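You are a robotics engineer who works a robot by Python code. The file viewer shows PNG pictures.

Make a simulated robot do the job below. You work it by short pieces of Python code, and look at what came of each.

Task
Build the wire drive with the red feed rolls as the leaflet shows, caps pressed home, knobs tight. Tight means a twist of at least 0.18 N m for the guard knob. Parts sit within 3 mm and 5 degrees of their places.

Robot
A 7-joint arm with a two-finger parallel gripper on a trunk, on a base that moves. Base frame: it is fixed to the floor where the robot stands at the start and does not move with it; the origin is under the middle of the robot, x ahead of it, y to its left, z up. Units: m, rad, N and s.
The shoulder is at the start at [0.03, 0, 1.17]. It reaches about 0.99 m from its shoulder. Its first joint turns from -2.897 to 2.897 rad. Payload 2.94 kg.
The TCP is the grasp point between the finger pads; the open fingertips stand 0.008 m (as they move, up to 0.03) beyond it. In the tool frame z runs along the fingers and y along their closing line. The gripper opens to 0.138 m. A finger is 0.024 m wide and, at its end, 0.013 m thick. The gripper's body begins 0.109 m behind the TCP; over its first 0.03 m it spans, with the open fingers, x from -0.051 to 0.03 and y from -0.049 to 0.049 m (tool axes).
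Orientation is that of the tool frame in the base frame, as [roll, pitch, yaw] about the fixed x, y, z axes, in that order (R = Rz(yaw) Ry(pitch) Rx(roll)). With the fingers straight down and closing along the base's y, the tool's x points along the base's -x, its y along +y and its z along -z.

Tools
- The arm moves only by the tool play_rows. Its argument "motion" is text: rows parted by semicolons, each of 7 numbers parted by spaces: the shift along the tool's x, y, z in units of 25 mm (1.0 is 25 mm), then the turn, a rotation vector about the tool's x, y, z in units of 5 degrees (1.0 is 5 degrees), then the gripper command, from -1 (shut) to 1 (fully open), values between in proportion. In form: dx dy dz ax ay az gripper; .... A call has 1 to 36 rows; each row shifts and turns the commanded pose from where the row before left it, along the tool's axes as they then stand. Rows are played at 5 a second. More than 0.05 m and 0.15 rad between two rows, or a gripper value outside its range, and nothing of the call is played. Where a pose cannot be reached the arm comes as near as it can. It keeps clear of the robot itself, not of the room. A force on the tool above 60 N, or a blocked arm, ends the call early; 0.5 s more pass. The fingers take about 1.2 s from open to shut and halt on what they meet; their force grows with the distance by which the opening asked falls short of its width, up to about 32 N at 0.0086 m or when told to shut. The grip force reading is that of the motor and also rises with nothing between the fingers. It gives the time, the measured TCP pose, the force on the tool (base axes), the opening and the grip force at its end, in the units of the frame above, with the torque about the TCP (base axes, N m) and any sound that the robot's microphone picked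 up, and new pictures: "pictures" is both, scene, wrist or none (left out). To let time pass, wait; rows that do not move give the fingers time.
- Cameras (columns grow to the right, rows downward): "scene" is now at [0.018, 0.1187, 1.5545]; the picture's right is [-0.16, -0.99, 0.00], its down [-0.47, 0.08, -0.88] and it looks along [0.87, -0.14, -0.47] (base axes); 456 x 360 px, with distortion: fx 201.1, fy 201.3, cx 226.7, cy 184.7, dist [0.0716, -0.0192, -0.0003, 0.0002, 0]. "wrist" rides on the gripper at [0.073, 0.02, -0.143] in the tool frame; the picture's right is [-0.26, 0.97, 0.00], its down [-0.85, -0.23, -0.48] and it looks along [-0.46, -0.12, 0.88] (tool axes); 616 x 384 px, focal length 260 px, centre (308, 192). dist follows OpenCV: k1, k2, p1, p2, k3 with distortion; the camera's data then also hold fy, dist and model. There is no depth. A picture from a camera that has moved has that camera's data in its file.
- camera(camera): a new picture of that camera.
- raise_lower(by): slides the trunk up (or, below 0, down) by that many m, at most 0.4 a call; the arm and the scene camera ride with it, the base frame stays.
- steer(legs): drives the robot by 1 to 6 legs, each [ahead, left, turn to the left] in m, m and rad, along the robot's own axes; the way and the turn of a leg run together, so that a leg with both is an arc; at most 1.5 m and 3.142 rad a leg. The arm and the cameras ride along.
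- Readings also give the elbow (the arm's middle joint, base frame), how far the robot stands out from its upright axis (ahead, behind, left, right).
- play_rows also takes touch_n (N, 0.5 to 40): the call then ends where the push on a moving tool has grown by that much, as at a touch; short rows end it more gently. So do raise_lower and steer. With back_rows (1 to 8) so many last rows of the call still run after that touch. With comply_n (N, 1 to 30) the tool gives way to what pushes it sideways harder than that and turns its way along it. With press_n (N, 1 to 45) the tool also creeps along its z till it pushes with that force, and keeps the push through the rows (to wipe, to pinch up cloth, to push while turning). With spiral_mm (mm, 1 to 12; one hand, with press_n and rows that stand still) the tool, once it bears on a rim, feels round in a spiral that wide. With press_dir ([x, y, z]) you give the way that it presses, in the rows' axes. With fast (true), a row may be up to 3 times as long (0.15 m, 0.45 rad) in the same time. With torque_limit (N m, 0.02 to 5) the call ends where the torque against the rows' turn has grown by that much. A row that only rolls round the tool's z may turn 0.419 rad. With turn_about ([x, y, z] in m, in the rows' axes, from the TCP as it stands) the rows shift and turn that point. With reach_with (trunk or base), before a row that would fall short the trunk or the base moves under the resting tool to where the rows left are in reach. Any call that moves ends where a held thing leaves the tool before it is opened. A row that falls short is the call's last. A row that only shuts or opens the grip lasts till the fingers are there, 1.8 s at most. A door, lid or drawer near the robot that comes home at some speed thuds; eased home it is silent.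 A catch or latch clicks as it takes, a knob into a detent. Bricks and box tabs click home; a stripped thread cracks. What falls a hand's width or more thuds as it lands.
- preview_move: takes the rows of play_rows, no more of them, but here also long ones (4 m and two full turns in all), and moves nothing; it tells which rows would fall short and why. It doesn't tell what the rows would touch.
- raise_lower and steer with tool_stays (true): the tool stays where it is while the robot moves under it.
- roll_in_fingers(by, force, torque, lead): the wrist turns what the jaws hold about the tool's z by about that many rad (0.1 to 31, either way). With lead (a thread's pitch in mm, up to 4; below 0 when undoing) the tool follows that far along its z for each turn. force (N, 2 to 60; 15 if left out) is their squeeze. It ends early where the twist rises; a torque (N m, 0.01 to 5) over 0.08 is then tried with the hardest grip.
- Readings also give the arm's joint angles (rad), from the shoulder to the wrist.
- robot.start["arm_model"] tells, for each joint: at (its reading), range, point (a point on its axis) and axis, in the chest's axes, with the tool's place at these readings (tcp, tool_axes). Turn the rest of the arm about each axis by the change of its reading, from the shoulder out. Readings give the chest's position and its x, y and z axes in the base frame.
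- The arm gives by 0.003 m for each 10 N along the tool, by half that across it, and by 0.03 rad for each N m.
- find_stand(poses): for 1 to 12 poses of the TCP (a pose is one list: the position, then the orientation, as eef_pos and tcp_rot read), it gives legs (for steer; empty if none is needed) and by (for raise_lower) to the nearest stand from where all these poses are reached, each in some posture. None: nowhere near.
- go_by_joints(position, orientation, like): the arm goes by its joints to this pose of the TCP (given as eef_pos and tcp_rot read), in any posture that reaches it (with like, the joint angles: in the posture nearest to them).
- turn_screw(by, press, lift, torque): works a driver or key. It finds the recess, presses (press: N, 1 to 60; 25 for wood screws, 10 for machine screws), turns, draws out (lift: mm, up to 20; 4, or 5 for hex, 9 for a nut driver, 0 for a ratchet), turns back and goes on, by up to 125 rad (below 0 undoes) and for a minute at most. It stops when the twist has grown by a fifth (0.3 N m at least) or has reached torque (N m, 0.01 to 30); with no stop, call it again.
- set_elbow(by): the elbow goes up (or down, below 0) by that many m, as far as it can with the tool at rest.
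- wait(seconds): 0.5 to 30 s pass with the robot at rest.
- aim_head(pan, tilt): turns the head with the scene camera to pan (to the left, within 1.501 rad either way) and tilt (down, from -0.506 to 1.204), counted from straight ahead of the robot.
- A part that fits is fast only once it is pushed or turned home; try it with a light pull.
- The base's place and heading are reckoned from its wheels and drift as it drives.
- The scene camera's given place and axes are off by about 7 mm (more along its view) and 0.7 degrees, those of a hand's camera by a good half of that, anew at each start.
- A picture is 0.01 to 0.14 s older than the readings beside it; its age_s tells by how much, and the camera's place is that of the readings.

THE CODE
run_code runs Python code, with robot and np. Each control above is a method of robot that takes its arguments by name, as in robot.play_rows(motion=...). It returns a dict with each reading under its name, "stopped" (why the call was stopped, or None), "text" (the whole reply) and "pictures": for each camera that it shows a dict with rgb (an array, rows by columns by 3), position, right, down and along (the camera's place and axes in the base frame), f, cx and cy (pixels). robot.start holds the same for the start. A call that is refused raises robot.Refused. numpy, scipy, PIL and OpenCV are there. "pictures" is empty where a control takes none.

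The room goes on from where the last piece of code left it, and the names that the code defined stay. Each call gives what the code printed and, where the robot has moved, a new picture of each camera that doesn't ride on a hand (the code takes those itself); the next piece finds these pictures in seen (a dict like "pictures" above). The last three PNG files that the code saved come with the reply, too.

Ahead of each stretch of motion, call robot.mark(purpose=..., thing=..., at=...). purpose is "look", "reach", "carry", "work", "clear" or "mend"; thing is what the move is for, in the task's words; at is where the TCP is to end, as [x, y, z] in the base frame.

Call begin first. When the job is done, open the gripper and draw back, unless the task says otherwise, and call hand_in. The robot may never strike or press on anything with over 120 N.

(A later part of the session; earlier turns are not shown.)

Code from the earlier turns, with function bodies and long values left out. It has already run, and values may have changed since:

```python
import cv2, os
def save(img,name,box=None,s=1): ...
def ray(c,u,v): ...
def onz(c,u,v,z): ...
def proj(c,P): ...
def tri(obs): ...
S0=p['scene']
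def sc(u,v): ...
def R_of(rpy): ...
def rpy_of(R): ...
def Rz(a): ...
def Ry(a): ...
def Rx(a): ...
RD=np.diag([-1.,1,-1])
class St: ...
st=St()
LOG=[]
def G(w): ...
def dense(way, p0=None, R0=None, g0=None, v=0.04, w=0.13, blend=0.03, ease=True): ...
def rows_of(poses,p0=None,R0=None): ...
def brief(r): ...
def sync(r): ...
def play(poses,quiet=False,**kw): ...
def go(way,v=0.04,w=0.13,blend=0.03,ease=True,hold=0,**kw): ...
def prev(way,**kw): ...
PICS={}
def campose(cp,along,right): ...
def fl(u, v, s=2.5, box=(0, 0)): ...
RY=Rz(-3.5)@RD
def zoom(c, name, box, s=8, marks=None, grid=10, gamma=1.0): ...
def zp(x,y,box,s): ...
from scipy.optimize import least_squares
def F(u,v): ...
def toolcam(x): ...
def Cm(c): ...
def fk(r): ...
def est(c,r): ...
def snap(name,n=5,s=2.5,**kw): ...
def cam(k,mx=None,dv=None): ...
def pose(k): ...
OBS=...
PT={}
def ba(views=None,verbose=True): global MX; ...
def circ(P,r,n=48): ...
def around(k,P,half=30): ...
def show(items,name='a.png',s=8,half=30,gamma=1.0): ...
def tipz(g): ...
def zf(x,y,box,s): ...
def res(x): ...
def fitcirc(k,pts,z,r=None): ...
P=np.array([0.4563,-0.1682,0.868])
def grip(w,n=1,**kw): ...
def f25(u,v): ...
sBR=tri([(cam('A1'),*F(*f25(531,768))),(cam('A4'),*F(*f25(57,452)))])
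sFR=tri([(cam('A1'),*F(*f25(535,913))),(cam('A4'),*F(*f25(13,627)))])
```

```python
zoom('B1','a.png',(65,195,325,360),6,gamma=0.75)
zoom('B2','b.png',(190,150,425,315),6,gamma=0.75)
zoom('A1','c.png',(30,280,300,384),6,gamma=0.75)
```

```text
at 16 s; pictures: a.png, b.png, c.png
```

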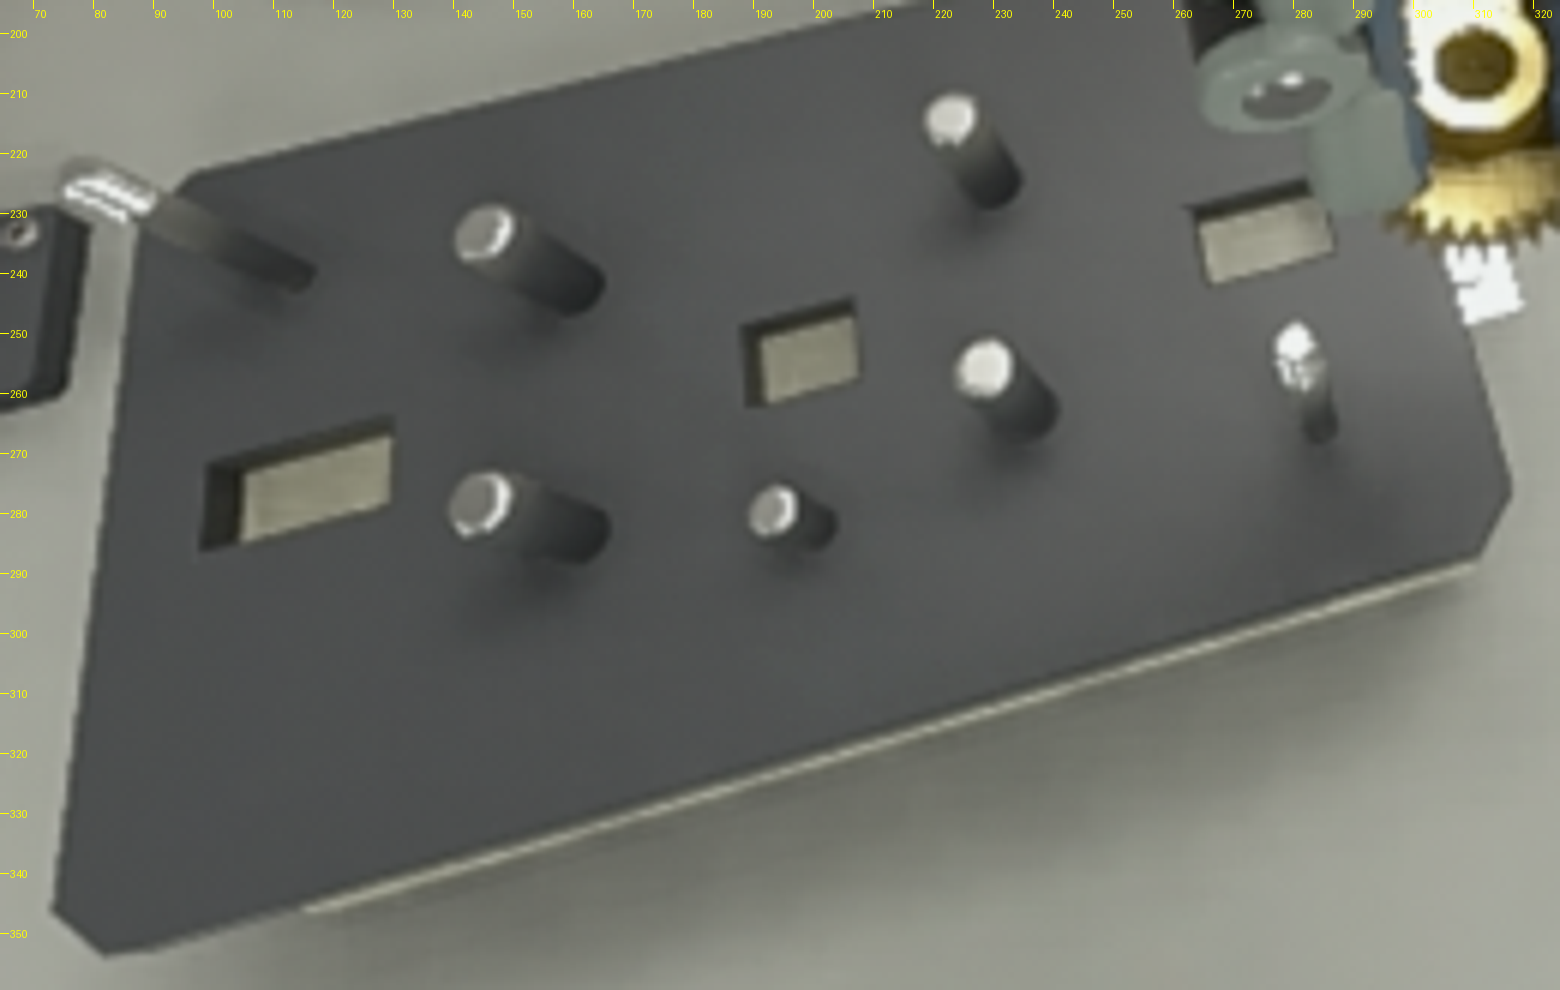

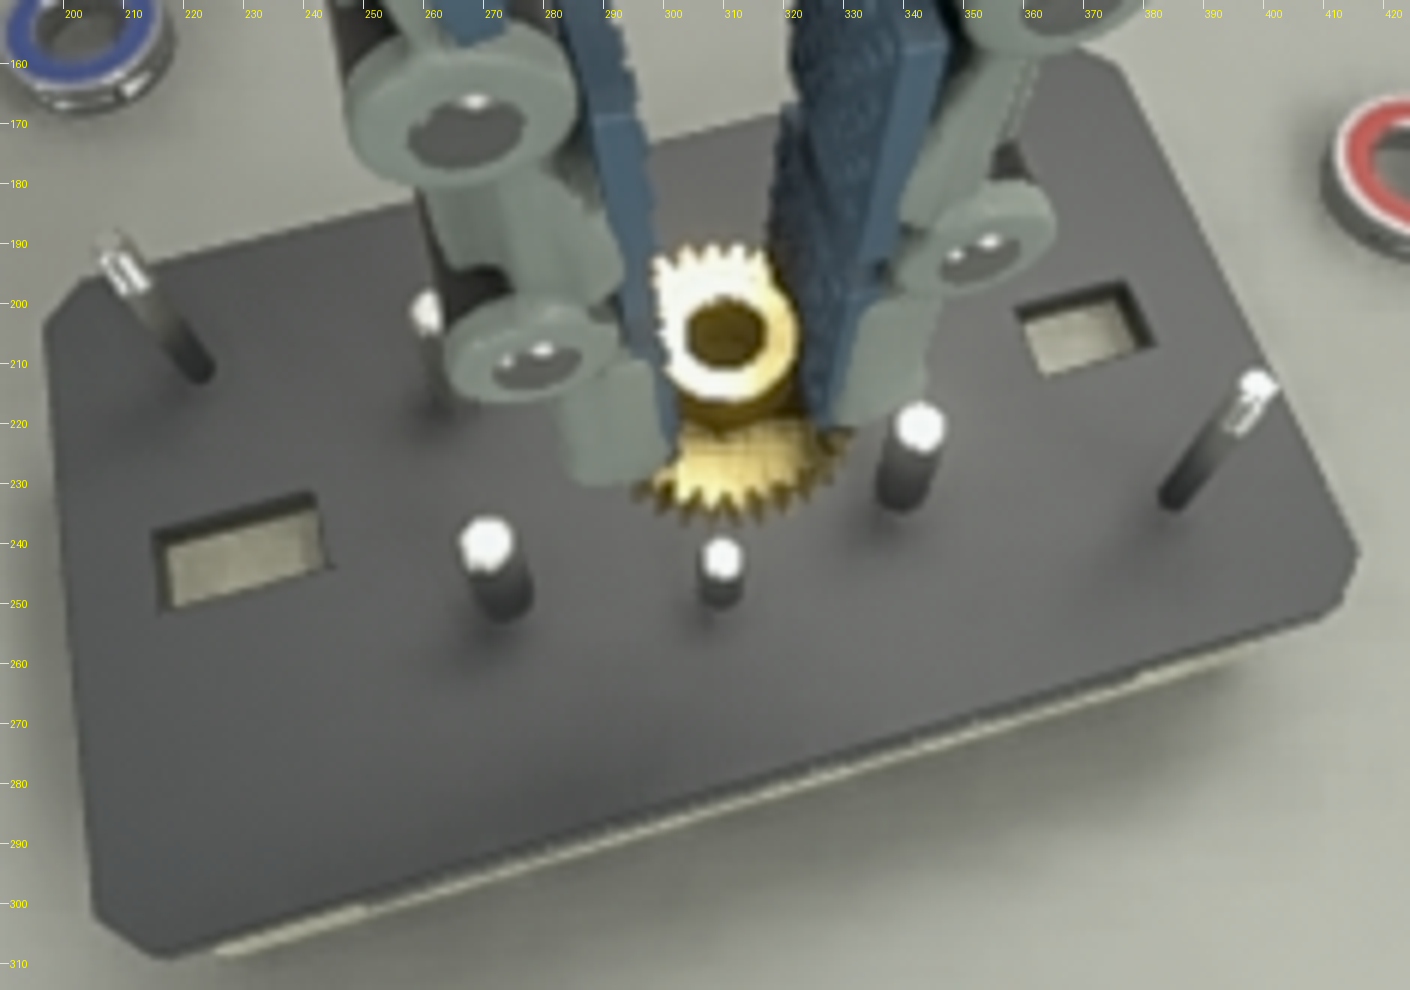

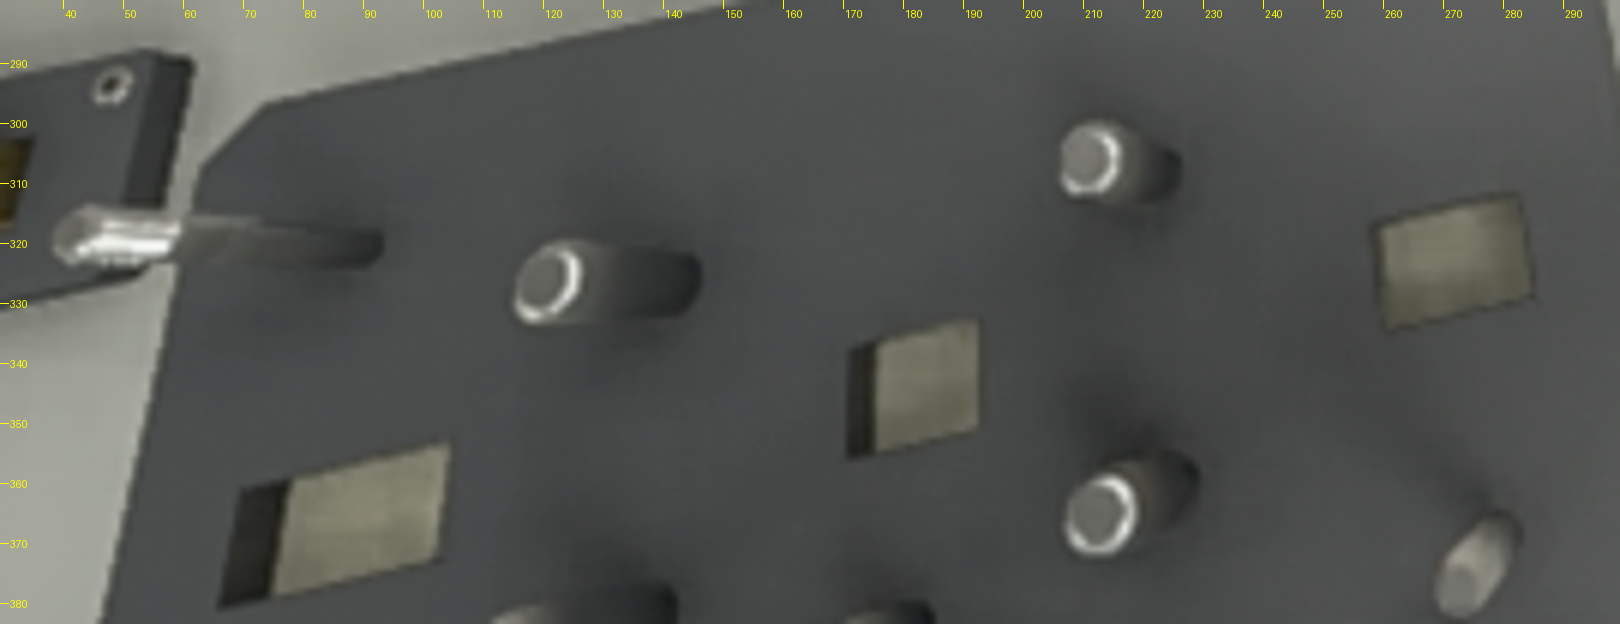

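```python
def Z(box,s,**kw): return {k:zf(*v,box,s) for k,v in kw.items()}
def Z25(**kw): return {k:f25(*v) for k,v in kw.items()}
OBS['B1']=Z((65,195),6,BR=(949,118),BL=(482,234),FR=(983,367),FL=(478,504),SP=(771,510),stR=(1295,338),stL=(77,181),sLBL=(206,464),sLBR=(396,415),sLFR=(390,503),sLFL=(199,552),sMBL=(741,325),sMBR=(856,296),sMFR=(860,378),sMFL=(745,408),sRBL=(1187,207),sRFL=(1209,286),sRFR=(1337,252),cFLa=(51,909),cFLb=(104,956),cFRa=(1513,492),rackS1=(18,231))
OBS['B1'].update(Z25(sp1=(1070,463),gh1=(1112,398),gh2=(1434,433),gear1=(472,369),knob1=(829,231),knob2=(405,139),red2=(1299,240),gear3=(1175,162),gear4=(1112,62),cap1=(1177,636),cap2=(1098,242),cap3=(252,150),leafBL=(487,260),br2=(275,286),bl2=(303,430),bl1=(279,204)))
OBS['B2']=Z((190,150),6,FR=(921,425),FL=(486,542),SP=(722,557),stR=(1258,382),stL=(111,246),sLBL=(151,532),sLBR=(315,490),sLFR=(329,568),sLFL=(159,613),sRBL=(1014,310),sRBR=(1125,279),sRFR=(1156,346),sRFL=(1043,378),cFLa=(93,914),cFRa=(1361,550),cBRb=(1118,66),cBLa=(42,321),cBLb=(80,279))
OBS['B2'].update(Z25(sp1=(1253,405),gh1=(1269,352),gear2=(1072,275),red1=(1067,444),red2=(1432,205),red3=(1127,210),gear3=(1303,132),gear4=(1231,39),cap1=(1363,567),cap2=(1236,208),cap3=(412,128),leafBL=(652,229),br2=(466,256),bl2=(510,384),bl1=(446,178),rackS1=(412,523)))
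OBS['A1'].update(Z((30,280),6,BR=(1086,160),BL=(543,283),FR=(1098,514),stR=(1460,586),stL=(68,238),sLBL=(240,489),sLBR=(451,441),sLFR=(438,560),sLFL=(218,610),sMBL=(847,349),sMBR=(979,317),sMFR=(979,428),sMFL=(846,461),rackS1=(111,85),cBLa=(200,168),cBLb=(264,103)))
OBS['A4']=Z25(BR=(55,451),stR=(162,608),gear1=(161,251),gear2=(787,186),red2=(1320,105),gh1=(1063,295),gh2=(1514,341),cap1=(1143,626),red1=(720,425),cBRa=(419,338),cBRb=(445,352),sRBL=(290,521),sRBR=(382,503),sRFL=(288,573),sRFR=(384,552))
ba()
```

```text
BL [0.5095 0.0575 0.9323] [0.1, 0.2]
BR [ 0.5063 -0.0142  0.9318] [0.2, 0.5, 0.2]
FL [0.4673 0.0589 0.9329] [0.1, 0.1]
FR [ 0.4641 -0.0128  0.9332] [0.3, 0.1, 0.2]
SP [0.4569 0.0235 0.9211] [0.0, 0.0]
bl1 [0.8598 0.1422 0.8553] [0.1, 0.1]
bl2 [0.6516 0.1217 0.8604] [0.0, 0.0]
br2 [0.7558 0.1321 0.8713] [0.7, 0.9]
brB [ 0.493  -0.1054  0.8495] [0.8, 0.0, 0.3]
brF [ 0.4691 -0.104   0.8492] [0.0, 0.1, 0.1]
cBLa [0.546  0.1287 0.9031] [0.4, 0.5]
cBLb [0.5536 0.121  0.9024] [0.1, 0.2]
cBRa [ 0.5437 -0.0826  0.9031] [0.1, 0.1, 0.3, 0.4]
cBRb [ 0.5354 -0.09    0.9031] [0.3, 0.3, 0.1, 0.2, 0.5]
cFLa [0.4389 0.1342 0.9026] [0.1, 0.1]
cFRa [ 0.4279 -0.0851  0.9028] [0.1, 0.1, 0.8, 0.2]
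cap1 [ 0.4008 -0.2711  0.8593] [0.9, 0.2, 0.4, 0.3, 0.4, 0.5]
cap2 [ 0.6445 -0.3799  0.8599] [0.1, 0.1]
cap3 [0.9257 0.1613 0.8571] [0.1, 0.1]
gear1 [0.6583 0.0261 0.8685] [0.2, 0.1, 0.3]
gear2 [ 0.6158 -0.2277  0.87  ] [0.4, 0.0, 0.3, 0.1]
gear3 [ 0.686 -0.46   0.873] [0.3, 0.6, 0.1]
gear4 [ 0.8006 -0.4814  0.8769] [0.2, 0.2]
gh1 [ 0.5334 -0.3227  0.8548] [0.2, 0.6, 0.3, 0.3, 0.1]
gh2 [ 0.4543 -0.4829  0.8552] [0.3, 0.2, 0.2, 0.1, 0.3]
gs1 [ 0.4638 -0.3459  0.8541] [0.1, 0.3, 0.2]
gs2 [ 0.4622 -0.385   0.8548] [0.1, 0.1, 0.1]
knob1 [ 0.7065 -0.2103  0.8641] [0.1, 0.2, 0.3]
leafBL [0.7617 0.0114 0.8536] [0.6, 0.0, 0.2, 0.3]
pin [ 0.4221 -0.2083  0.8684] [0.2, 0.1, 0.8]
rackS1 [0.5787 0.1832 0.8589] [0.1, 0.4, 0.3]
red1 [ 0.5119 -0.1666  0.8608] [0.2, 0.7, 0.3, 0.3]
red2 [ 0.6022 -0.5081  0.8607] [0.5, 0.3, 0.4, 0.4, 0.7, 0.7, 0.1]
red3 [ 0.6651 -0.3048  0.861 ] [0.1, 0.6, 0.4]
sLBL [0.4988 0.1161 0.9021] [0.2, 0.4, 0.2]
sLBR [0.4971 0.0867 0.9029] [0.1, 0.2, 0.0]
sLFL [0.4844 0.1171 0.9014] [0.2, 0.4, 0.2]
sLFR [0.4826 0.0875 0.9024] [0.2, 0.5, 0.2]
sMBL [0.4943 0.0308 0.9037] [0.1, 0.1]
sMBR [0.4936 0.0119 0.903 ] [0.2, 0.3]
sMFL [0.48   0.0317 0.9028] [0.2, 0.2]
sMFR [0.4793 0.0131 0.9023] [0.1, 0.1]
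sRBL [ 0.4912 -0.0464  0.9025] [0.1, 0.2, 0.2, 0.5, 0.6, 0.6]
sRBR [ 0.4895 -0.0695  0.9032] [0.7, 0.1, 0.2, 0.2, 0.4]
sRFL [ 0.4763 -0.0462  0.9029] [0.0, 0.3, 0.3, 0.1, 0.5, 0.1]
sRFR [ 0.475  -0.069   0.9028] [0.1, 0.3, 0.2, 0.1, 0.2, 0.4]
sp1 [ 0.4909 -0.2538  0.8862] [0.1, 0.1, 0.6, 0.1, 0.5, 0.1]
stL [0.5258 0.1022 0.9528] [0.4, 0.9, 0.2]
stR [ 0.447  -0.0579  0.9535] [0.0, 0.9, 0.5, 0.7]
mount [ 0.      0.0013  0.005  -0.0037  0.0014 -0.0024  0.0078  0.0283  0.0118  0.0001] rms 0.665711105670267
{'A1': array([-0.2,  0.5,  0.6, -0.4, -1. , -0.3]), 'A2': array([ 0.2,  0.1,  0.1,  0.2,  0.2, -0.7]), 'W0': array([ 0.3, -0. ,  0.3, -0. , -2. , -0.1]), 'A3': array([ 0. , -0.1, -0.2, -0.7, -0.2, -0.2]), 'B1': array([-0.1, -1. , -0.6,  0. ,  0.6, -0.8]), 'B2': array([-0.2,  0.3, -0.1,  1.2,  0.1,  2.5]), 'A4': array([ 0. , -0.1, -0.1,  0.5,  1.6,  0.1])}
at 16 s; pictures: none, as the robot has not moved
```

```python
from scipy.ndimage import map_coordinates, gaussian_filter
PL=np.array([0.4868,0.0222,0.9027,-2.7])
def pw(q,pl=None):
    pl=PL if pl is None else pl
    return np.array(q,float)@Rz(pl[3]).T+pl[:3]
def pinv(P,pl=None):
    pl=PL if pl is None else pl
    return (np.array(P)-pl[:3])@Rz(pl[3])
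for n in 'BL BR FL FR SP stL stR sLBL sLBR sLFL sLFR sMBL sMBR sMFL sMFR sRBL sRBR sRFL sRFR cBLa cBLb cBRa cBRb cFLa cFRa'.split(): print(n,np.round(pinv(PT[n])*1000,1),end='; ')
OUT=[(.062,.102),(.054,.11),(-.054,.11),(-.062,.102),(-.062,-.102),(-.054,-.11),(.054,-.11),(.062,-.102)]
SLOT={'L':(.0798,.0148),'M':(0,.0094),'R':(-.0801,.0115)}
def gray(k):
    return np.sqrt(PICS[k]['rgb'].astype(float).mean(2)/255)
def edgefit(k,model,x0,sig,rng=(5,2.5,1.5),mask=None,thr=0.012,g=None):
    # model(x)-> points(N,3), tangents(N,3), sign(N): expected sign of gradient along outward normal (tangent x z); 0 any
    g=gray(k) if g is None else g; c=cam(k); x=np.array(x0,float)
    for R_ in rng:
        P,T,S=model(x); uv=proj(c,P); N3=np.cross(T,[0,0,1.]); t=proj(c,P+T*1e-4)-uv; t/=np.linalg.norm(t,axis=1)[:,None]
        n=np.stack([t[:,1],-t[:,0]],1); n*=np.sign(np.sum(n*(proj(c,P+N3*1e-4)-uv),1))[:,None]
        ss=np.arange(-R_-.5,R_+.51,.25)
        prof=np.mean([map_coordinates(g,[(uv[:,1:2]+n[:,1:2]*ss+t[:,1:2]*o),(uv[:,0:1]+n[:,0:1]*ss+t[:,0:1]*o)],order=3,mode='nearest') for o in(-.8,0,.8)],0)
        d=prof[:,4:]-prof[:,:-4]; s2=ss[2:-2]; d=np.where(S[:,None]==0,np.abs(d),d*S[:,None])
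        j=d.argmax(1); I=np.arange(len(j)); ok=(d[I,j]>thr)&(j>0)&(j<len(s2)-1)&(uv[:,0]>3)&(uv[:,0]<612)&(uv[:,1]>3)&(uv[:,1]<380)
        if mask is not None: ok&=~mask[np.clip(uv[:,1].astype(int),0,383),np.clip(uv[:,0].astype(int),0,615)]
        jj=np.clip(j,1,len(s2)-2); a,b,cc=d[I,jj-1],d[I,jj],d[I,jj+1]; off=s2[jj]+.25*.5*(a-cc)/np.minimum(a-2*b+cc,-1e-9)
        tg=uv+n*off[:,None]
        f=lambda y:np.concatenate([np.sum((proj(c,model(y,x)[0])-tg)*n,1)[ok]/0.3,(y-x0)/sig])
        s=least_squares(f,x,loss='cauchy',x_scale=np.array(sig)); xo=x; x=s.x
    e=s.fun[:ok.sum()]*0.3
    return x,dict(n=int(ok.sum()),inl=int((np.abs(e)<.6).sum()),med=float(np.median(np.abs(e))),pts=tg[ok])
def gmask(k):
    a=PICS[k]['rgb'].astype(float); r_,g_,b_=a[...,0],a[...,1],a[...,2]
    m=((g_-r_)>0.075*g_+1)&(g_>25)
    m=cv2.morphologyEx(m.astype(np.uint8),cv2.MORPH_OPEN,np.ones((3,3),np.uint8))
    m=cv2.morphologyEx(m,cv2.MORPH_CLOSE,np.ones((15,15),np.uint8))
    return cv2.dilate(m,np.ones((7,7),np.uint8))>0
SLOTS_ON=['L','M','R']
def platemodel(k):
    cp=cam(k)['position']
    def model(x,xr=None):
        cl=pinv(cp,x if xr is None else xr); P=[];T=[];S=[]
        def add(a,b,hole):
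            a=np.array(a);b=np.array(b);L=np.linalg.norm(b-a);t=(b-a)/L;nrm=np.array([t[1],-t[0]]); vis=(cl[:2]-a)@nrm
            m=max(int(L/0.003),2)
            for f in (np.arange(m)+1)/(m+1):
                q=a+f*(b-a)
                if hole: P.append([*q,0]);S.append(0)
                else: P.append([*q,-0.010 if vis>0 else 0]);S.append(1)
                T.append([*t,0])
        for i in range(8): add(OUT[i],OUT[(i+1)%8],False)
        for s_ in SLOTS_ON:
            y,h=SLOT[s_]; C=[(.0072,y+h),(-.0072,y+h),(-.0072,y-h),(.0072,y-h)]
            for i in range(4): add(C[i],C[(i+1)%4],True)
        return pw(P,x),np.array(T)@Rz(x[3]).T,np.array(S)
    return model
def locate(k,x0=None,rng=(4,2,1.5),sig=(.01,.01,.003,2)):
    x0=PL if x0 is None else np.array(x0)
    x,i=edgefit(k,platemodel(k),x0,np.array(sig),rng=rng,mask=gmask(k))
    print(k,'plate',x,'d mm',np.round((x-PL)[:3]*1000,2),{a:b for a,b in i.items() if a!='pts'}); PICS[k]['pl']=x; PICS[k]['pts']=i['pts']
    return x
print()
for k in ('A1','A2','A4','B1','B2'): locate(k)
zoom('B1','a.png',(0,100,400,384),4,marks=list(PICS['B1']['pts']))
hp=onz(cam('tool'),*F(310.5,205.0),0.0213);print('pinion in tool',hp)
```

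```text
BL [21.  36.3 29.6]; BR [ 21.2 -35.5  29.1]; FL [-21.2  35.8  30.2]; FR [-21.  -36.   30.5]; SP [-30.   -0.2  18.4]; stL [35.2 81.8 50.1]; stR [-36.  -81.9  50.8]; sLBL [ 7.6 94.3 -0.6]; sLBR [ 7.2 64.9  0.2]; sLFL [-6.8 94.7 -1.3]; sLFR [-7.3 65.  -0.3]; sMBL [7.1 9.  1. ]; sMBR [ 7.3 -9.9  0.3]; sMFL [-7.2  9.2  0.1]; sMFR [-7.1 -9.4 -0.4]; sRBL [  7.7 -68.3  -0.2]; sRBR [  7.  -91.4   0.5]; sRFL [ -7.2 -68.8   0.2]; sRFR [ -7.5 -91.6   0.1]; cBLa [ 54.1 109.2   0.4]; cBLb [ 62.1 101.9  -0.3]; cBRa [  61.8 -102.     0.4]; cBRb [  53.8 -109.8    0.4]; cFLa [-53.1 109.7  -0.1]; cFRa [ -53.8 -110.     0.1]; 
A1 plate [ 0.4871  0.0222  0.9018 -2.6581] d mm [ 0.3   0.02 -0.9 ] {'n': 193, 'inl': 177, 'med': 0.12139000746536235}
A2 plate [ 0.4875  0.0231  0.902  -2.6793] d mm [ 0.74  0.9  -0.72] {'n': 123, 'inl': 122, 'med': 0.08637621230587124}
A4 plate [ 0.4871  0.0226  0.9026 -2.6297] d mm [ 0.32  0.4  -0.13] {'n': 139, 'inl': 133, 'med': 0.09860859823149651}
B1 plate [ 0.4873  0.0222  0.902  -2.6639] d mm [ 0.53  0.02 -0.72] {'n': 254, 'inl': 242, 'med': 0.11891337865386031}
B2 plate [ 0.4868  0.022   0.9027 -2.6864] d mm [-0.02 -0.21  0.05] {'n': 234, 'inl': 222, 'med': 0.19011156291918924}
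pinion in tool [ 0.0006 -0.0002  0.0213]
at 16 s; pictures: a.png
```

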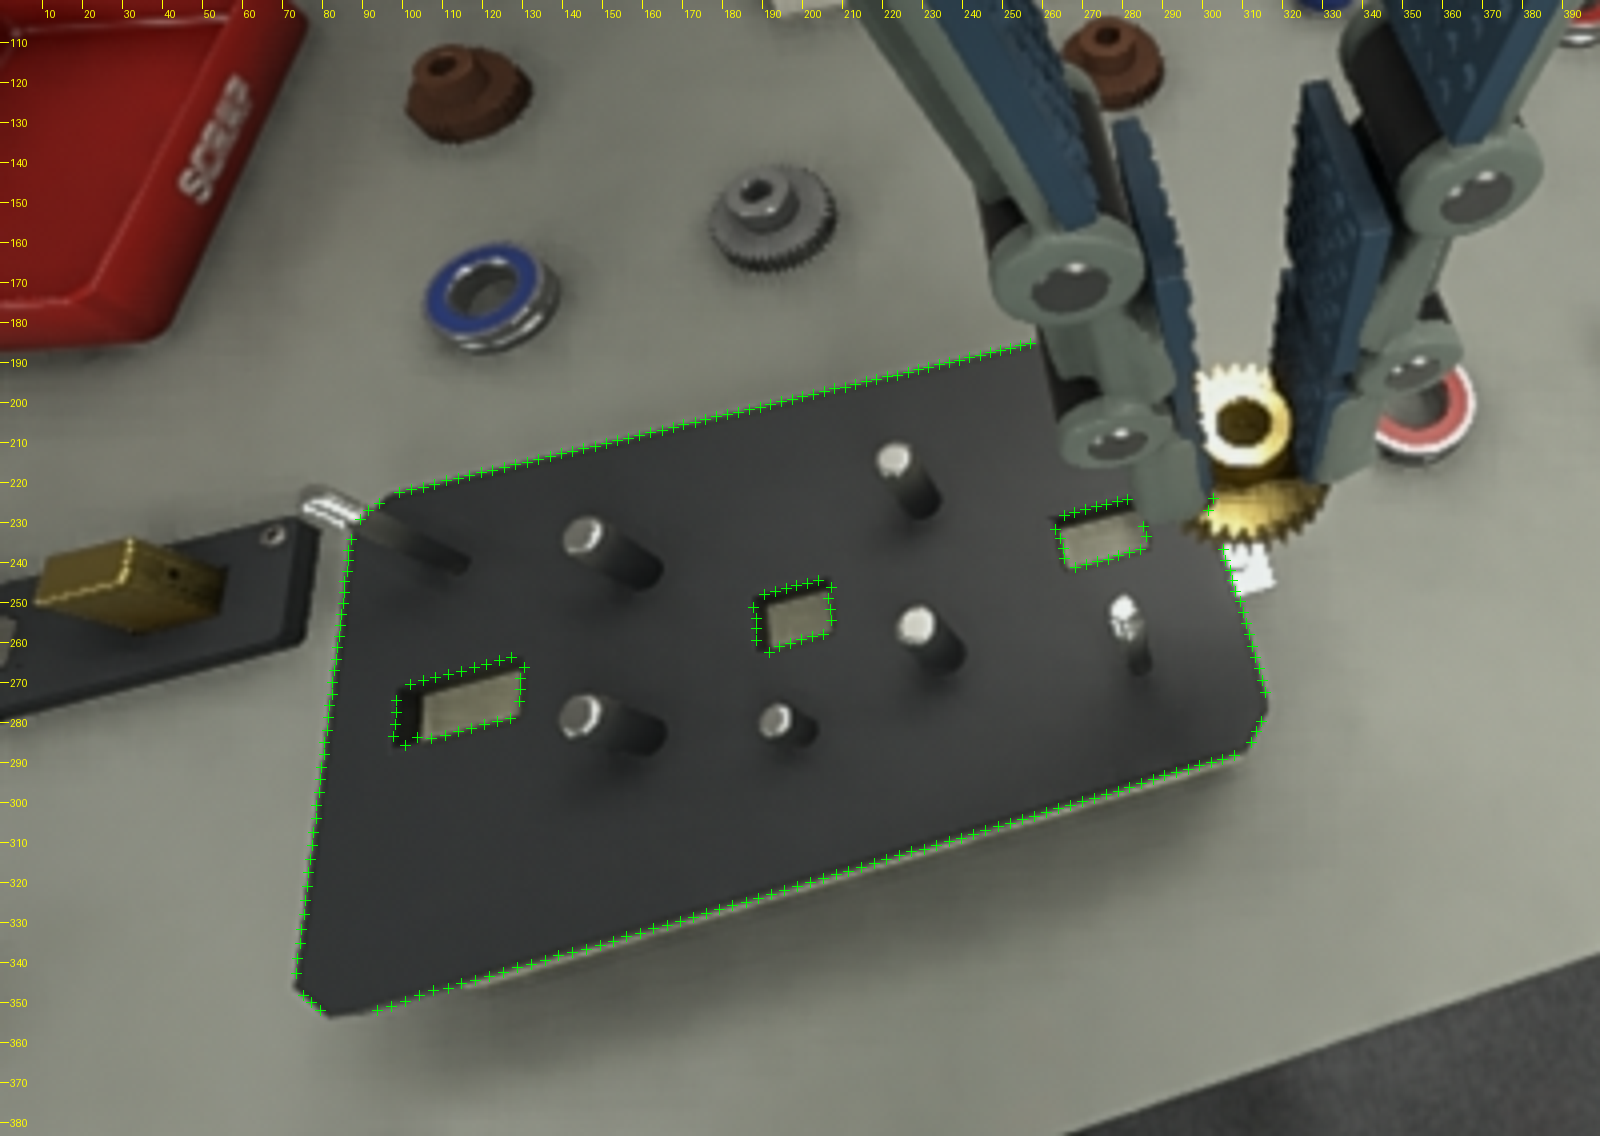

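```python
PL=np.array([0.4871,0.0223,0.9025,-2.67])
SEAT=dict(SP=(-.0298,0),FL=(-.021,.036),FR=(-.021,-.036),BL=(.021,.036),BR=(.021,-.036),stL=(.0357,.082),stR=(-.0357,-.082))
def miss(k,h,seat):
    pl=locate(k); p_,R_=pose(k); H=p_+R_@np.array(h); T=pw([*(SEAT[seat] if isinstance(seat,str) else seat),0],pl)
    print('  miss (target-held) mm',np.round((T-H)[:2]*1000,2),'held point above plate mm',round((H-T)[2]*1000,1),'tilt deg',np.round(np.degrees([R_[0,2],R_[1,2]]),2)); return np.array([*(T-H)[:2],0]),(H-T)[2]
h=np.array([0.0006,-0.0002,0.0413])
T=pw([*SEAT['SP'],0.0185+0.005]); tgt=T-RY@h-np.array([0.0008,0.0004,0.0007])
r=go([(tgt,RY,None)],v=0.025)
snap('B3',s=2)
d,z=miss('B3',h,'SP')
```

```text
t=16.9 pos [0.4576 0.0247 0.9667] rpy [180.   -0.1 176.4] F [-0.5, 0.4, -0.4] T [-0.02, 0.01, 0.0] gap 0.0163 gf 21.1 | stop: None
   >> joints allow a turn about the tool's z of: [3.84, -4.014]
B3 est [0.4575 0.0242 0.9663] est-cmd mm [ 0.3911  0.7167 -0.2681] rot [0.066  0.0139 0.0706]
B3 plate [ 0.4867  0.022   0.9023 -2.7067] d mm [-0.39 -0.31 -0.17] {'n': 229, 'inl': 218, 'med': 0.1094179385495534}
  miss (target-held) mm [ 0.03 -0.65] held point above plate mm 22.7 tilt deg [-0.01  0.07]
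at 17 s; pictures: scene, B3.png
```

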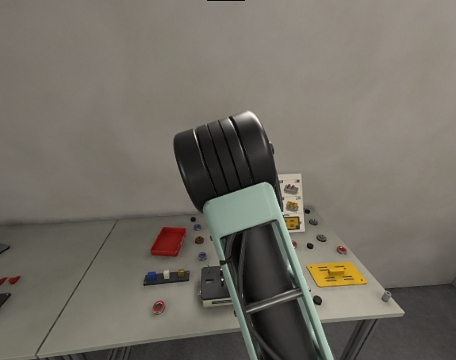

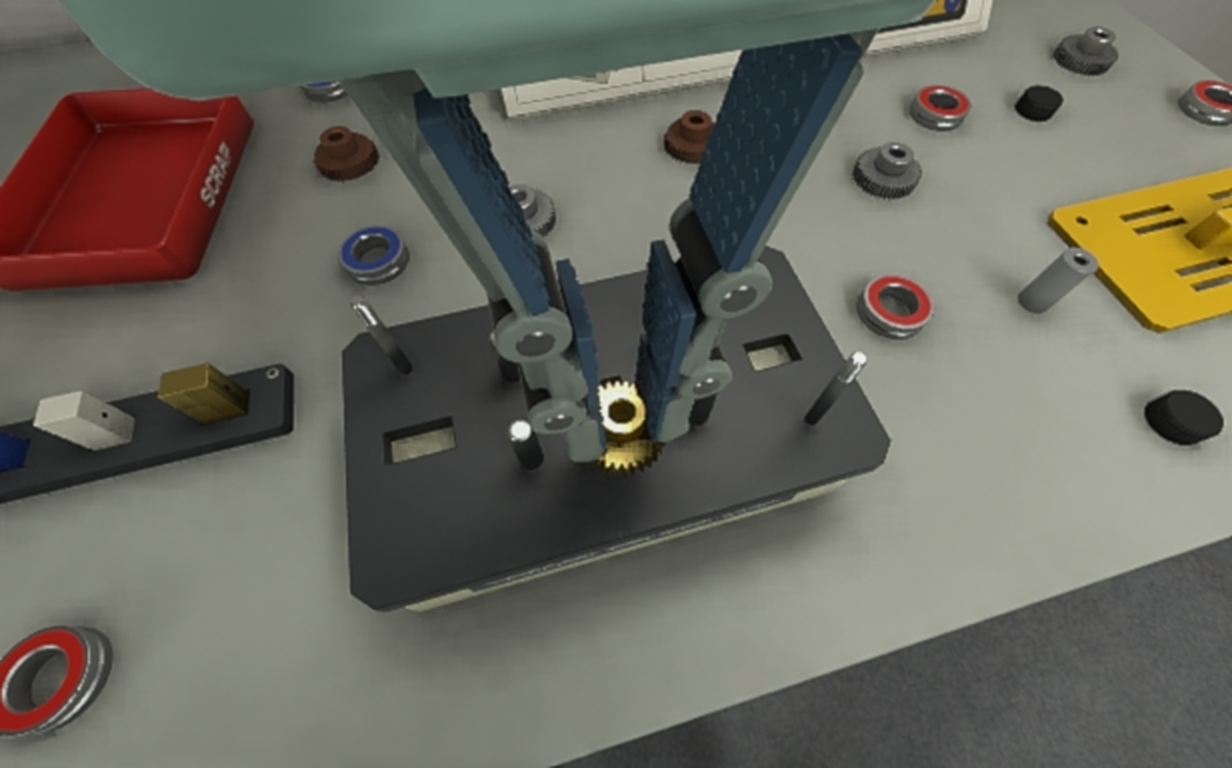

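```python
p0=st.p+d
r=go([(p0-[0,0,0.002],None,None),(p0-[0,0,z+0.003],None,None)],v=0.004,blend=0,ease=False,touch_n=5)
snap('B4',s=0)
d,z=miss('B4',h,'SP')
zoom('B4','a.png',(240,150,380,270),7)
```

```text
t=19.0 pos [0.4575 0.0239 0.9442] rpy [180.   -0.1 176.4] F [0.4, 2.4, 0.6] T [0.05, -0.05, 0.0] gap 0.0163 gf 20.9 | stop: stopped in row 7: the force on the tool changed by as much as was asked; the commanded pose now lies on the row's line, as far along as the tool got
   >> joints allow a turn about the tool's z of: [3.84, -4.014]
   >> stopped in row 7: the force on the tool changed by as much as was asked; the commanded pose now lies on the row's line, as far along as the tool got
B4 est [0.4575 0.0234 0.944 ] est-cmd mm [ 0.0212 -0.4665 -0.2017] rot [0.0943 0.0225 0.1333]
B4 plate [ 0.4869  0.022   0.9025 -2.6899] d mm [-0.18 -0.28  0.  ] {'n': 232, 'inl': 224, 'med': 0.15372692873647373}
  miss (target-held) mm [0.3  0.09] held point above plate mm 0.2 tilt deg [-0.08  0.07]
at 19 s; pictures: scene, a.png
```

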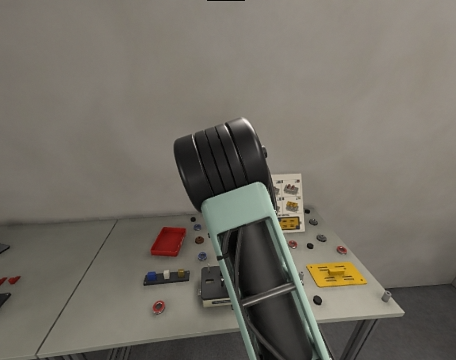

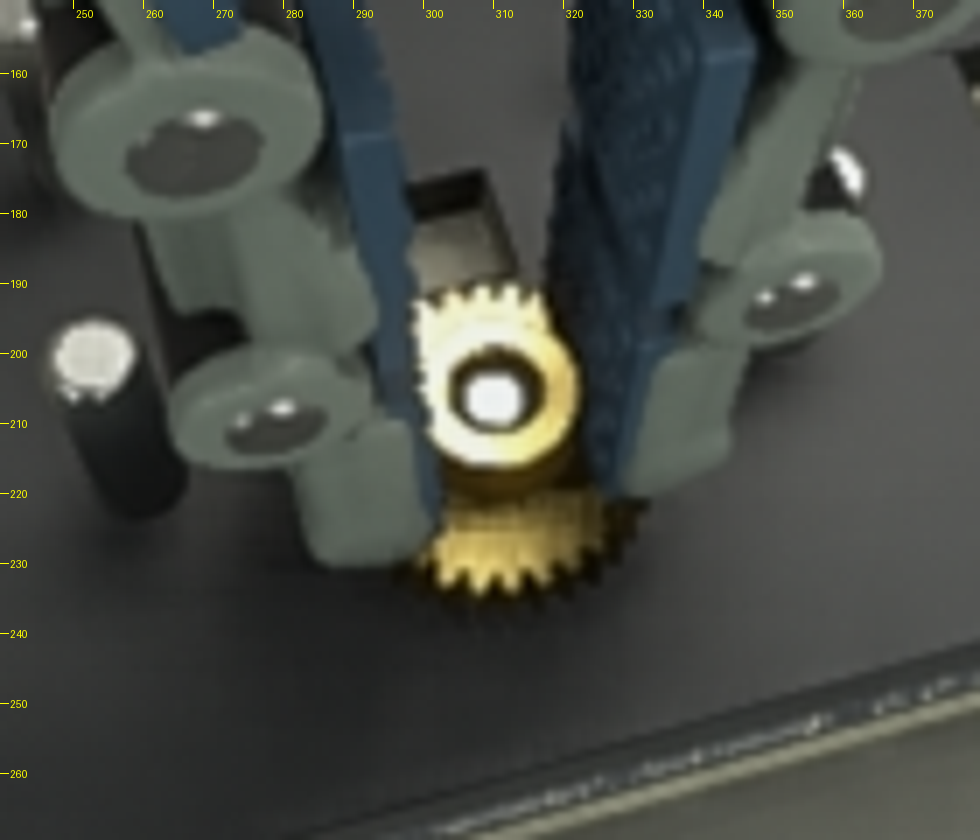

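```python
import re
def play(poses,quiet=False,**kw):
    rows=rows_of(poses); base=[(st.p.copy(),st.R.copy(),st.g)]+list(poses)
    for i in range(0,len(rows),36):
        r=robot.play_rows(motion='; '.join(rows[i:i+36]),**kw); st.r=r; LOG.append({k:v for k,v in r.items() if k!='pictures'})
        if r['stopped']: break
    st.g=poses[-1][2]
    pm=(np.array(r['eef_pos'])+fk(r)[0]-[0,0.0005,0.0009])/2
    same=all(np.allclose(q[1],base[0][1],atol=1e-4) for q in poses)
    if any(k in kw for k in('press_n','comply_n')):
        st.p=pm; st.R=st.R if same and 'comply_n' not in kw else R_of(r['tcp_rot'])
    elif r['stopped']:
        m=re.search(r'row (\d+)',r['stopped']); j=i+int(m.group(1)) if m else len(poses)
        a,b=base[j-1][0],base[j][0]; t=b-a
        if np.linalg.norm(t)>1e-5 and 'row\'s line' in r['stopped']: t=t/np.linalg.norm(t); st.p=a+t*((pm-a)@t)
        else: st.p=pm
        if not same: st.R=R_of(r['tcp_rot'])
        st.g=base[j][2]
    else: st.p,st.R=poses[-1][0].copy(),poses[-1][1].copy()
    if not quiet: brief(r)
    return r
def brief(r):
    print('t=%.1f pos'%r['time'],np.array(r['eef_pos']),'rpy',np.round(np.degrees(r['tcp_rot']),1),'F',r['force'],'T',r['wrist_torque'],'gap',r['finger_gap'],'gf',r['grasp_force'],'| stop:',r['stopped'])
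    known=('time','eef_pos','tcp_rot','force:','wrist_torque','finger_gap','grasp_force','joint angles','elbow','trunk travel','robot x','stands out','chest','head pan','joints allow','stopped in')
    for l in r['text'].split('\n'):
        if l.strip() and not l.startswith(known): print('   >>',l)
def Y(a): return Rz(a)@RD
st.R=RY.copy(); st.p=np.array([*p0[:2],0.9442])
robot.mark(purpose='clear',thing='brass pinion',at=[0.457,0.023,0.995])
r=grip(0.024)
g1=PT['gear1']
robot.mark(purpose='reach',thing='grey gear',at=[float(g1[0]),float(g1[1]),0.889])
r=go([(st.p+[0,0,0.055],None,None),([0.60,0.026,0.995],Y(8),G(0.036)),([g1[0],g1[1],0.925],Y(12),G(0.036))],v=0.035,blend=0.02)
snap('C1',s=2)
```

```text
t=19.5 pos [0.4579 0.0218 0.9446] rpy [180.   -0.1 176.4] F [0.0, 0.3, -0.9] T [0.0, 0.03, -0.04] gap 0.0242 gf 0.0 | stop: None
   >> mean force: [0.24, 0.86, 0.14]
t=22.0 pos [0.6602 0.0274 0.9259] rpy [-180.    -0.1 -167.9] F [-0.3, -0.4, 0.8] T [0.01, -0.03, 0.01] gap 0.0361 gf 0.0 | stop: None
C1 est [0.6594 0.0264 0.9252] est-cmd mm [1.0986 0.2634 0.1614] rot [-0.1013  0.0563  0.1731]
at 22 s; pictures: scene, C1.png
```

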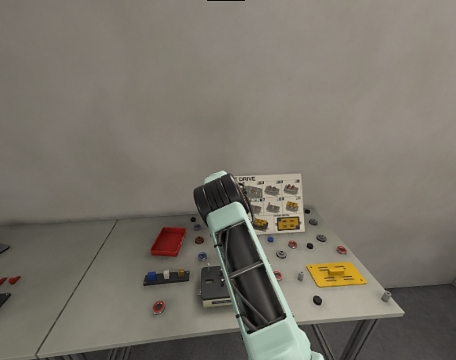

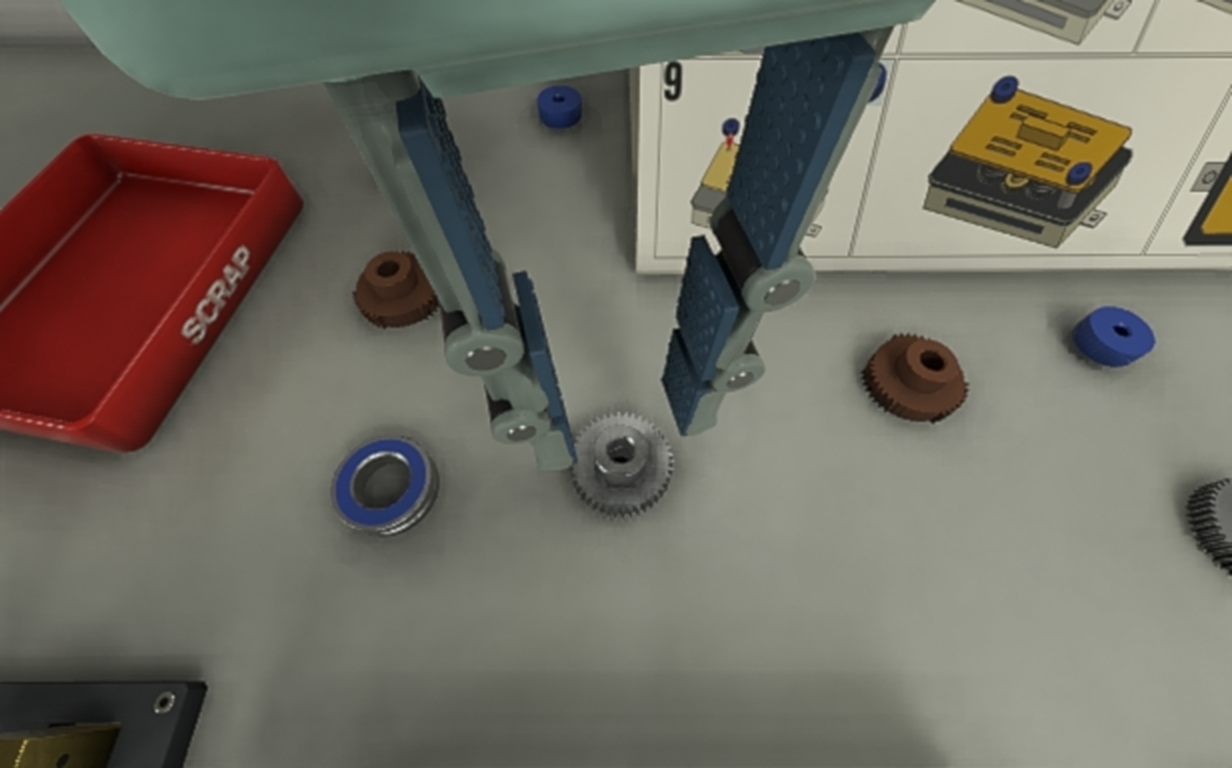

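```python
def cmodel(rings,n=40):
    # rings: (dz, r, sign, a0, a1); x = (x,y,z,dr)
    def model(x,xr=None):
        P=[];T=[];S=[]
        for dz,r_,sg,*ar in rings:
            a=np.radians(np.linspace(*(ar or (0,360)),n,endpoint=False))
            P.append(x[:3]+np.stack([(r_+x[3])*np.cos(a),(r_+x[3])*np.sin(a),0*a+dz],1));T.append(np.stack([-np.sin(a),np.cos(a),0*a],1));S.append(0*a+sg)
        return np.concatenate(P),np.concatenate(T),np.concatenate(S)
    return model
def cfit(k,P,rings,sz=1e-5,rng=(3,1.5,1.2),g=None,mask=None,sr=.001,thr=0.012):
    x,i=edgefit(k,cmodel(rings),np.array([*P,0.]),np.array([.004,.004,sz,sr]),rng=rng,g=g,mask=mask,thr=thr)
    print(k,'circle',x,{a:b for a,b in i.items() if a!='pts'}); return x[:3]
def gearcv(P): return [circ(P,.0053),circ(P,.011),circ(P-[0,0,.012],.022)]
g1=cfit('C1',[*g1[:2],0.8695],[(0,.0053,1)])
print(tri([(cam('C1'),*proj(cam('C1'),g1)[0])]+[(cam(v),*F(*OBS[v]['gear1'])) for v in('A2','A4','B1')]))
show([('C1',g1,gearcv(g1))],s=12,half=36)
```

```text
C1 circle [ 0.6578  0.0261  0.8695 -0.0001] {'n': 38, 'inl': 32, 'med': 0.2683004138072095}
(array([0.6582, 0.0261, 0.8686]), [2.4392139043548034e-05, 0.00012934384427345, 0.0002783266884164649, 0.00016904855276575075])
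at 22 s; pictures: a.png
```

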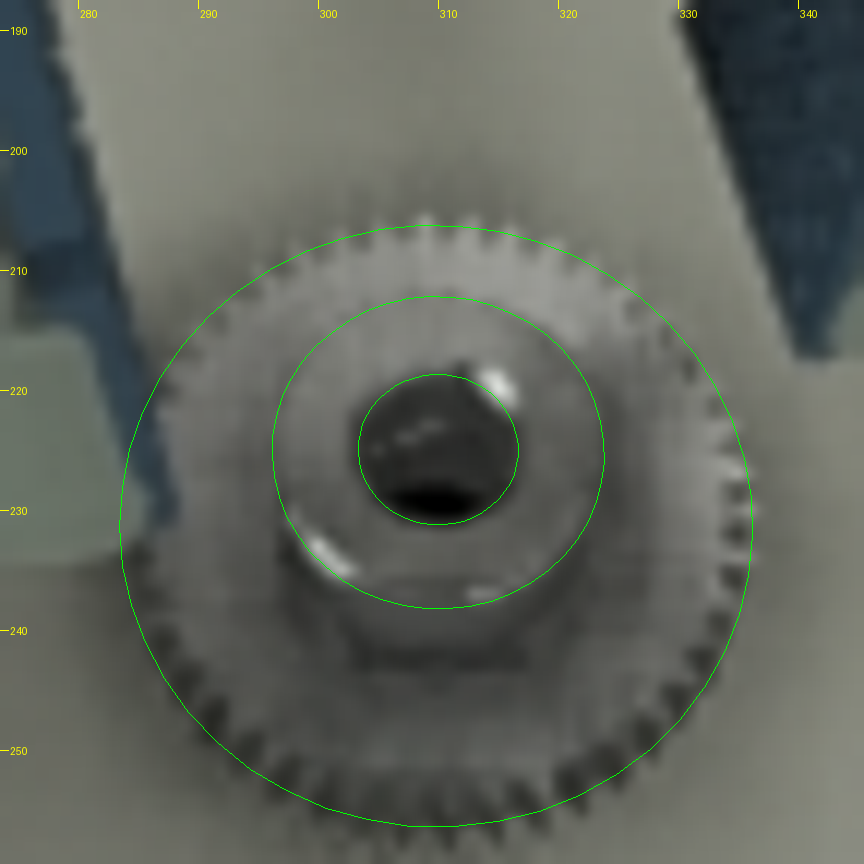

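```python
def down_to(k,P,z,g=None,v=0.014,R=None,**kw):
    p_,_=pose(k); d=np.array([P[0],P[1],z])-p_; t=st.p+d
    return go([(st.p+[d[0],d[1],d[2]*0.45],R,g),(t,R,g)],v=v,blend=0.004,**kw)
r=down_to('C1',[0.6580,0.0261],0.8893)
snap('C2',s=0)
q=cfit('C2',g1,[(0,.0053,1)]); p_,R_=pose('C2'); print('in tool',R_.T@(q-p_))
show([('C2',g1,gearcv(q))],s=8,half=50)
```

```text
t=23.3 pos [0.6583 0.0274 0.891 ] rpy [-180.     0.1 -168. ] F [-1.0, -0.6, 0.4] T [0.01, -0.03, 0.02] gap 0.0361 gf 0.0 | stop: None
C2 est [0.6579 0.0269 0.8898] est-cmd mm [1.0014 1.047  0.7107] rot [-0.0499 -0.0206  0.0521]
C2 circle [0.6573 0.0263 0.8695 0.0001] {'n': 34, 'inl': 30, 'med': 0.1520946986247857}
in tool [ 0.0007 -0.0005  0.0203]
at 23 s; pictures: scene, a.png
```

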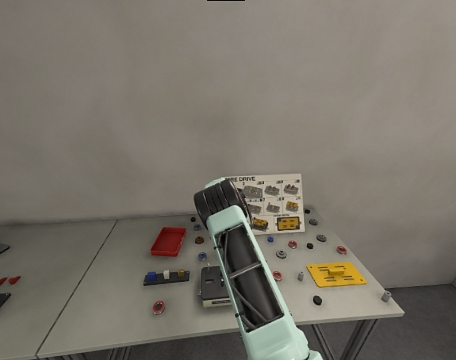

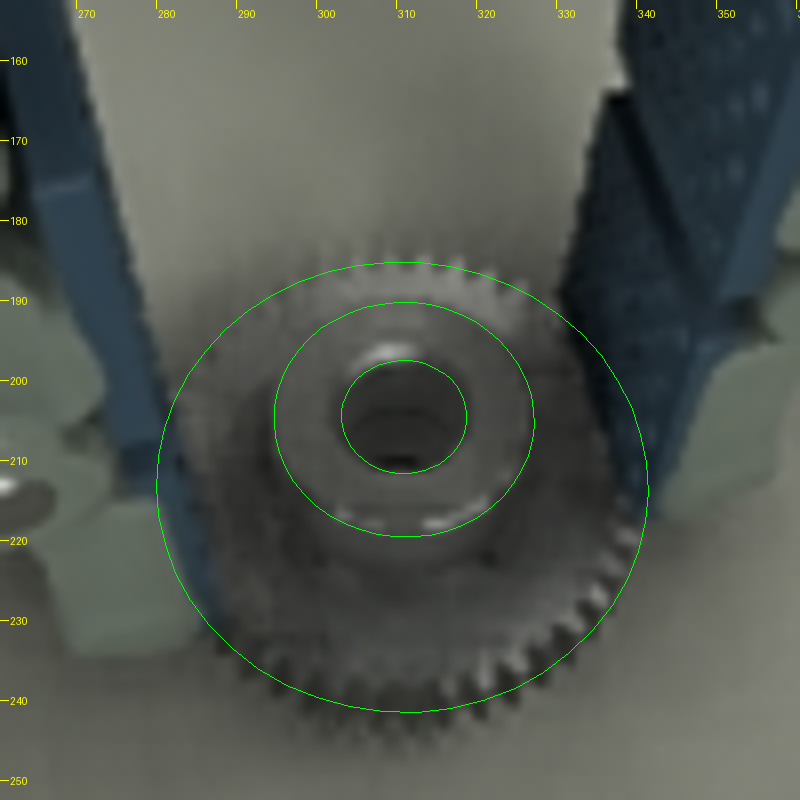

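```python
r=grip(0.014)
def held(k,zt,rings,P0=None,**kw):
    PICS['_t']=dict(rgb=PICS[k]['rgb'],p=np.zeros(3),Rt=RD); P=RD@np.array(P0 if P0 is not None else [0,0,zt])
    q=cfit('_t',P,rings,**kw); print('  held in tool',RD.T@q); return RD.T@q,q
snap('C3',s=0)
ht,q=held('C3',0.0203,[(0,.0053,1)])
h=ht+[0,0,0.022]
def hover(seat,h,R,zp,bias=(0.0008,0.0006,0.0003)):
    return pw([*(SEAT[seat] if isinstance(seat,str) else seat),zp])-R@h-np.array(bias)
Rp=Y(32); tgt=hover('FL',h,Rp,0.030+0.005)
robot.mark(purpose='carry',thing='grey gear',at=[float(tgt[0]),float(tgt[1]),0.945])
r=go([([0.652,0.026,0.975],Y(14),None),([0.60,0.035,1.0],Y(20),None),([tgt[0]+0.005,tgt[1],1.0],Rp,None),(tgt,Rp,None)],v=0.032,blend=0.015)
snap('C4',s=2)
d,z=miss('C4',h,'FL')
ht,q=held('C4',0.0203,[(0,.0053,1)])
```

```text
t=24.3 pos [0.6585 0.0275 0.891 ] rpy [-180.     0.1 -167.9] F [-0.2, -1.5, 0.7] T [-0.01, 0.01, 0.0] gap 0.0219 gf 25.6 | stop: None
   >> mean force: [0.29, 0.16, -0.1]
C3 est [0.6581 0.0265 0.8898] est-cmd mm [1.1931 0.6938 0.6327] rot [-0.0417 -0.0253  0.0977]
_t circle [-0.0002 -0.0002 -0.0203  0.0008] {'n': 32, 'inl': 30, 'med': 0.10889025124510263}
  held in tool [ 0.0002 -0.0002  0.0203]
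t=27.0 pos [0.4665 0.0598 0.9791] rpy [ 179.9   -0.1 -148.2] F [0.6, -0.5, -1.1] T [0.01, -0.01, 0.0] gap 0.0219 gf 25.3 | stop: None
C4 est [0.4666 0.0591 0.9787] est-cmd mm [-0.4063  0.157  -0.7542] rot [ 0.1165  0.1065 -0.1613]
C4 plate [ 0.4869  0.0226  0.9027 -2.6669] d mm [-0.17  0.34  0.22] {'n': 225, 'inl': 207, 'med': 0.18910067980922055}
  miss (target-held) mm [1.11 0.69] held point above plate mm 33.7 tilt deg [-0.11  0.12]
_t circle [-0.0011  0.0001 -0.0203  0.0001] {'n': 35, 'inl': 30, 'med': 0.12538019242622628}
  held in tool [0.0011 0.0001 0.0203]
at 27 s; pictures: scene, C4.png
```

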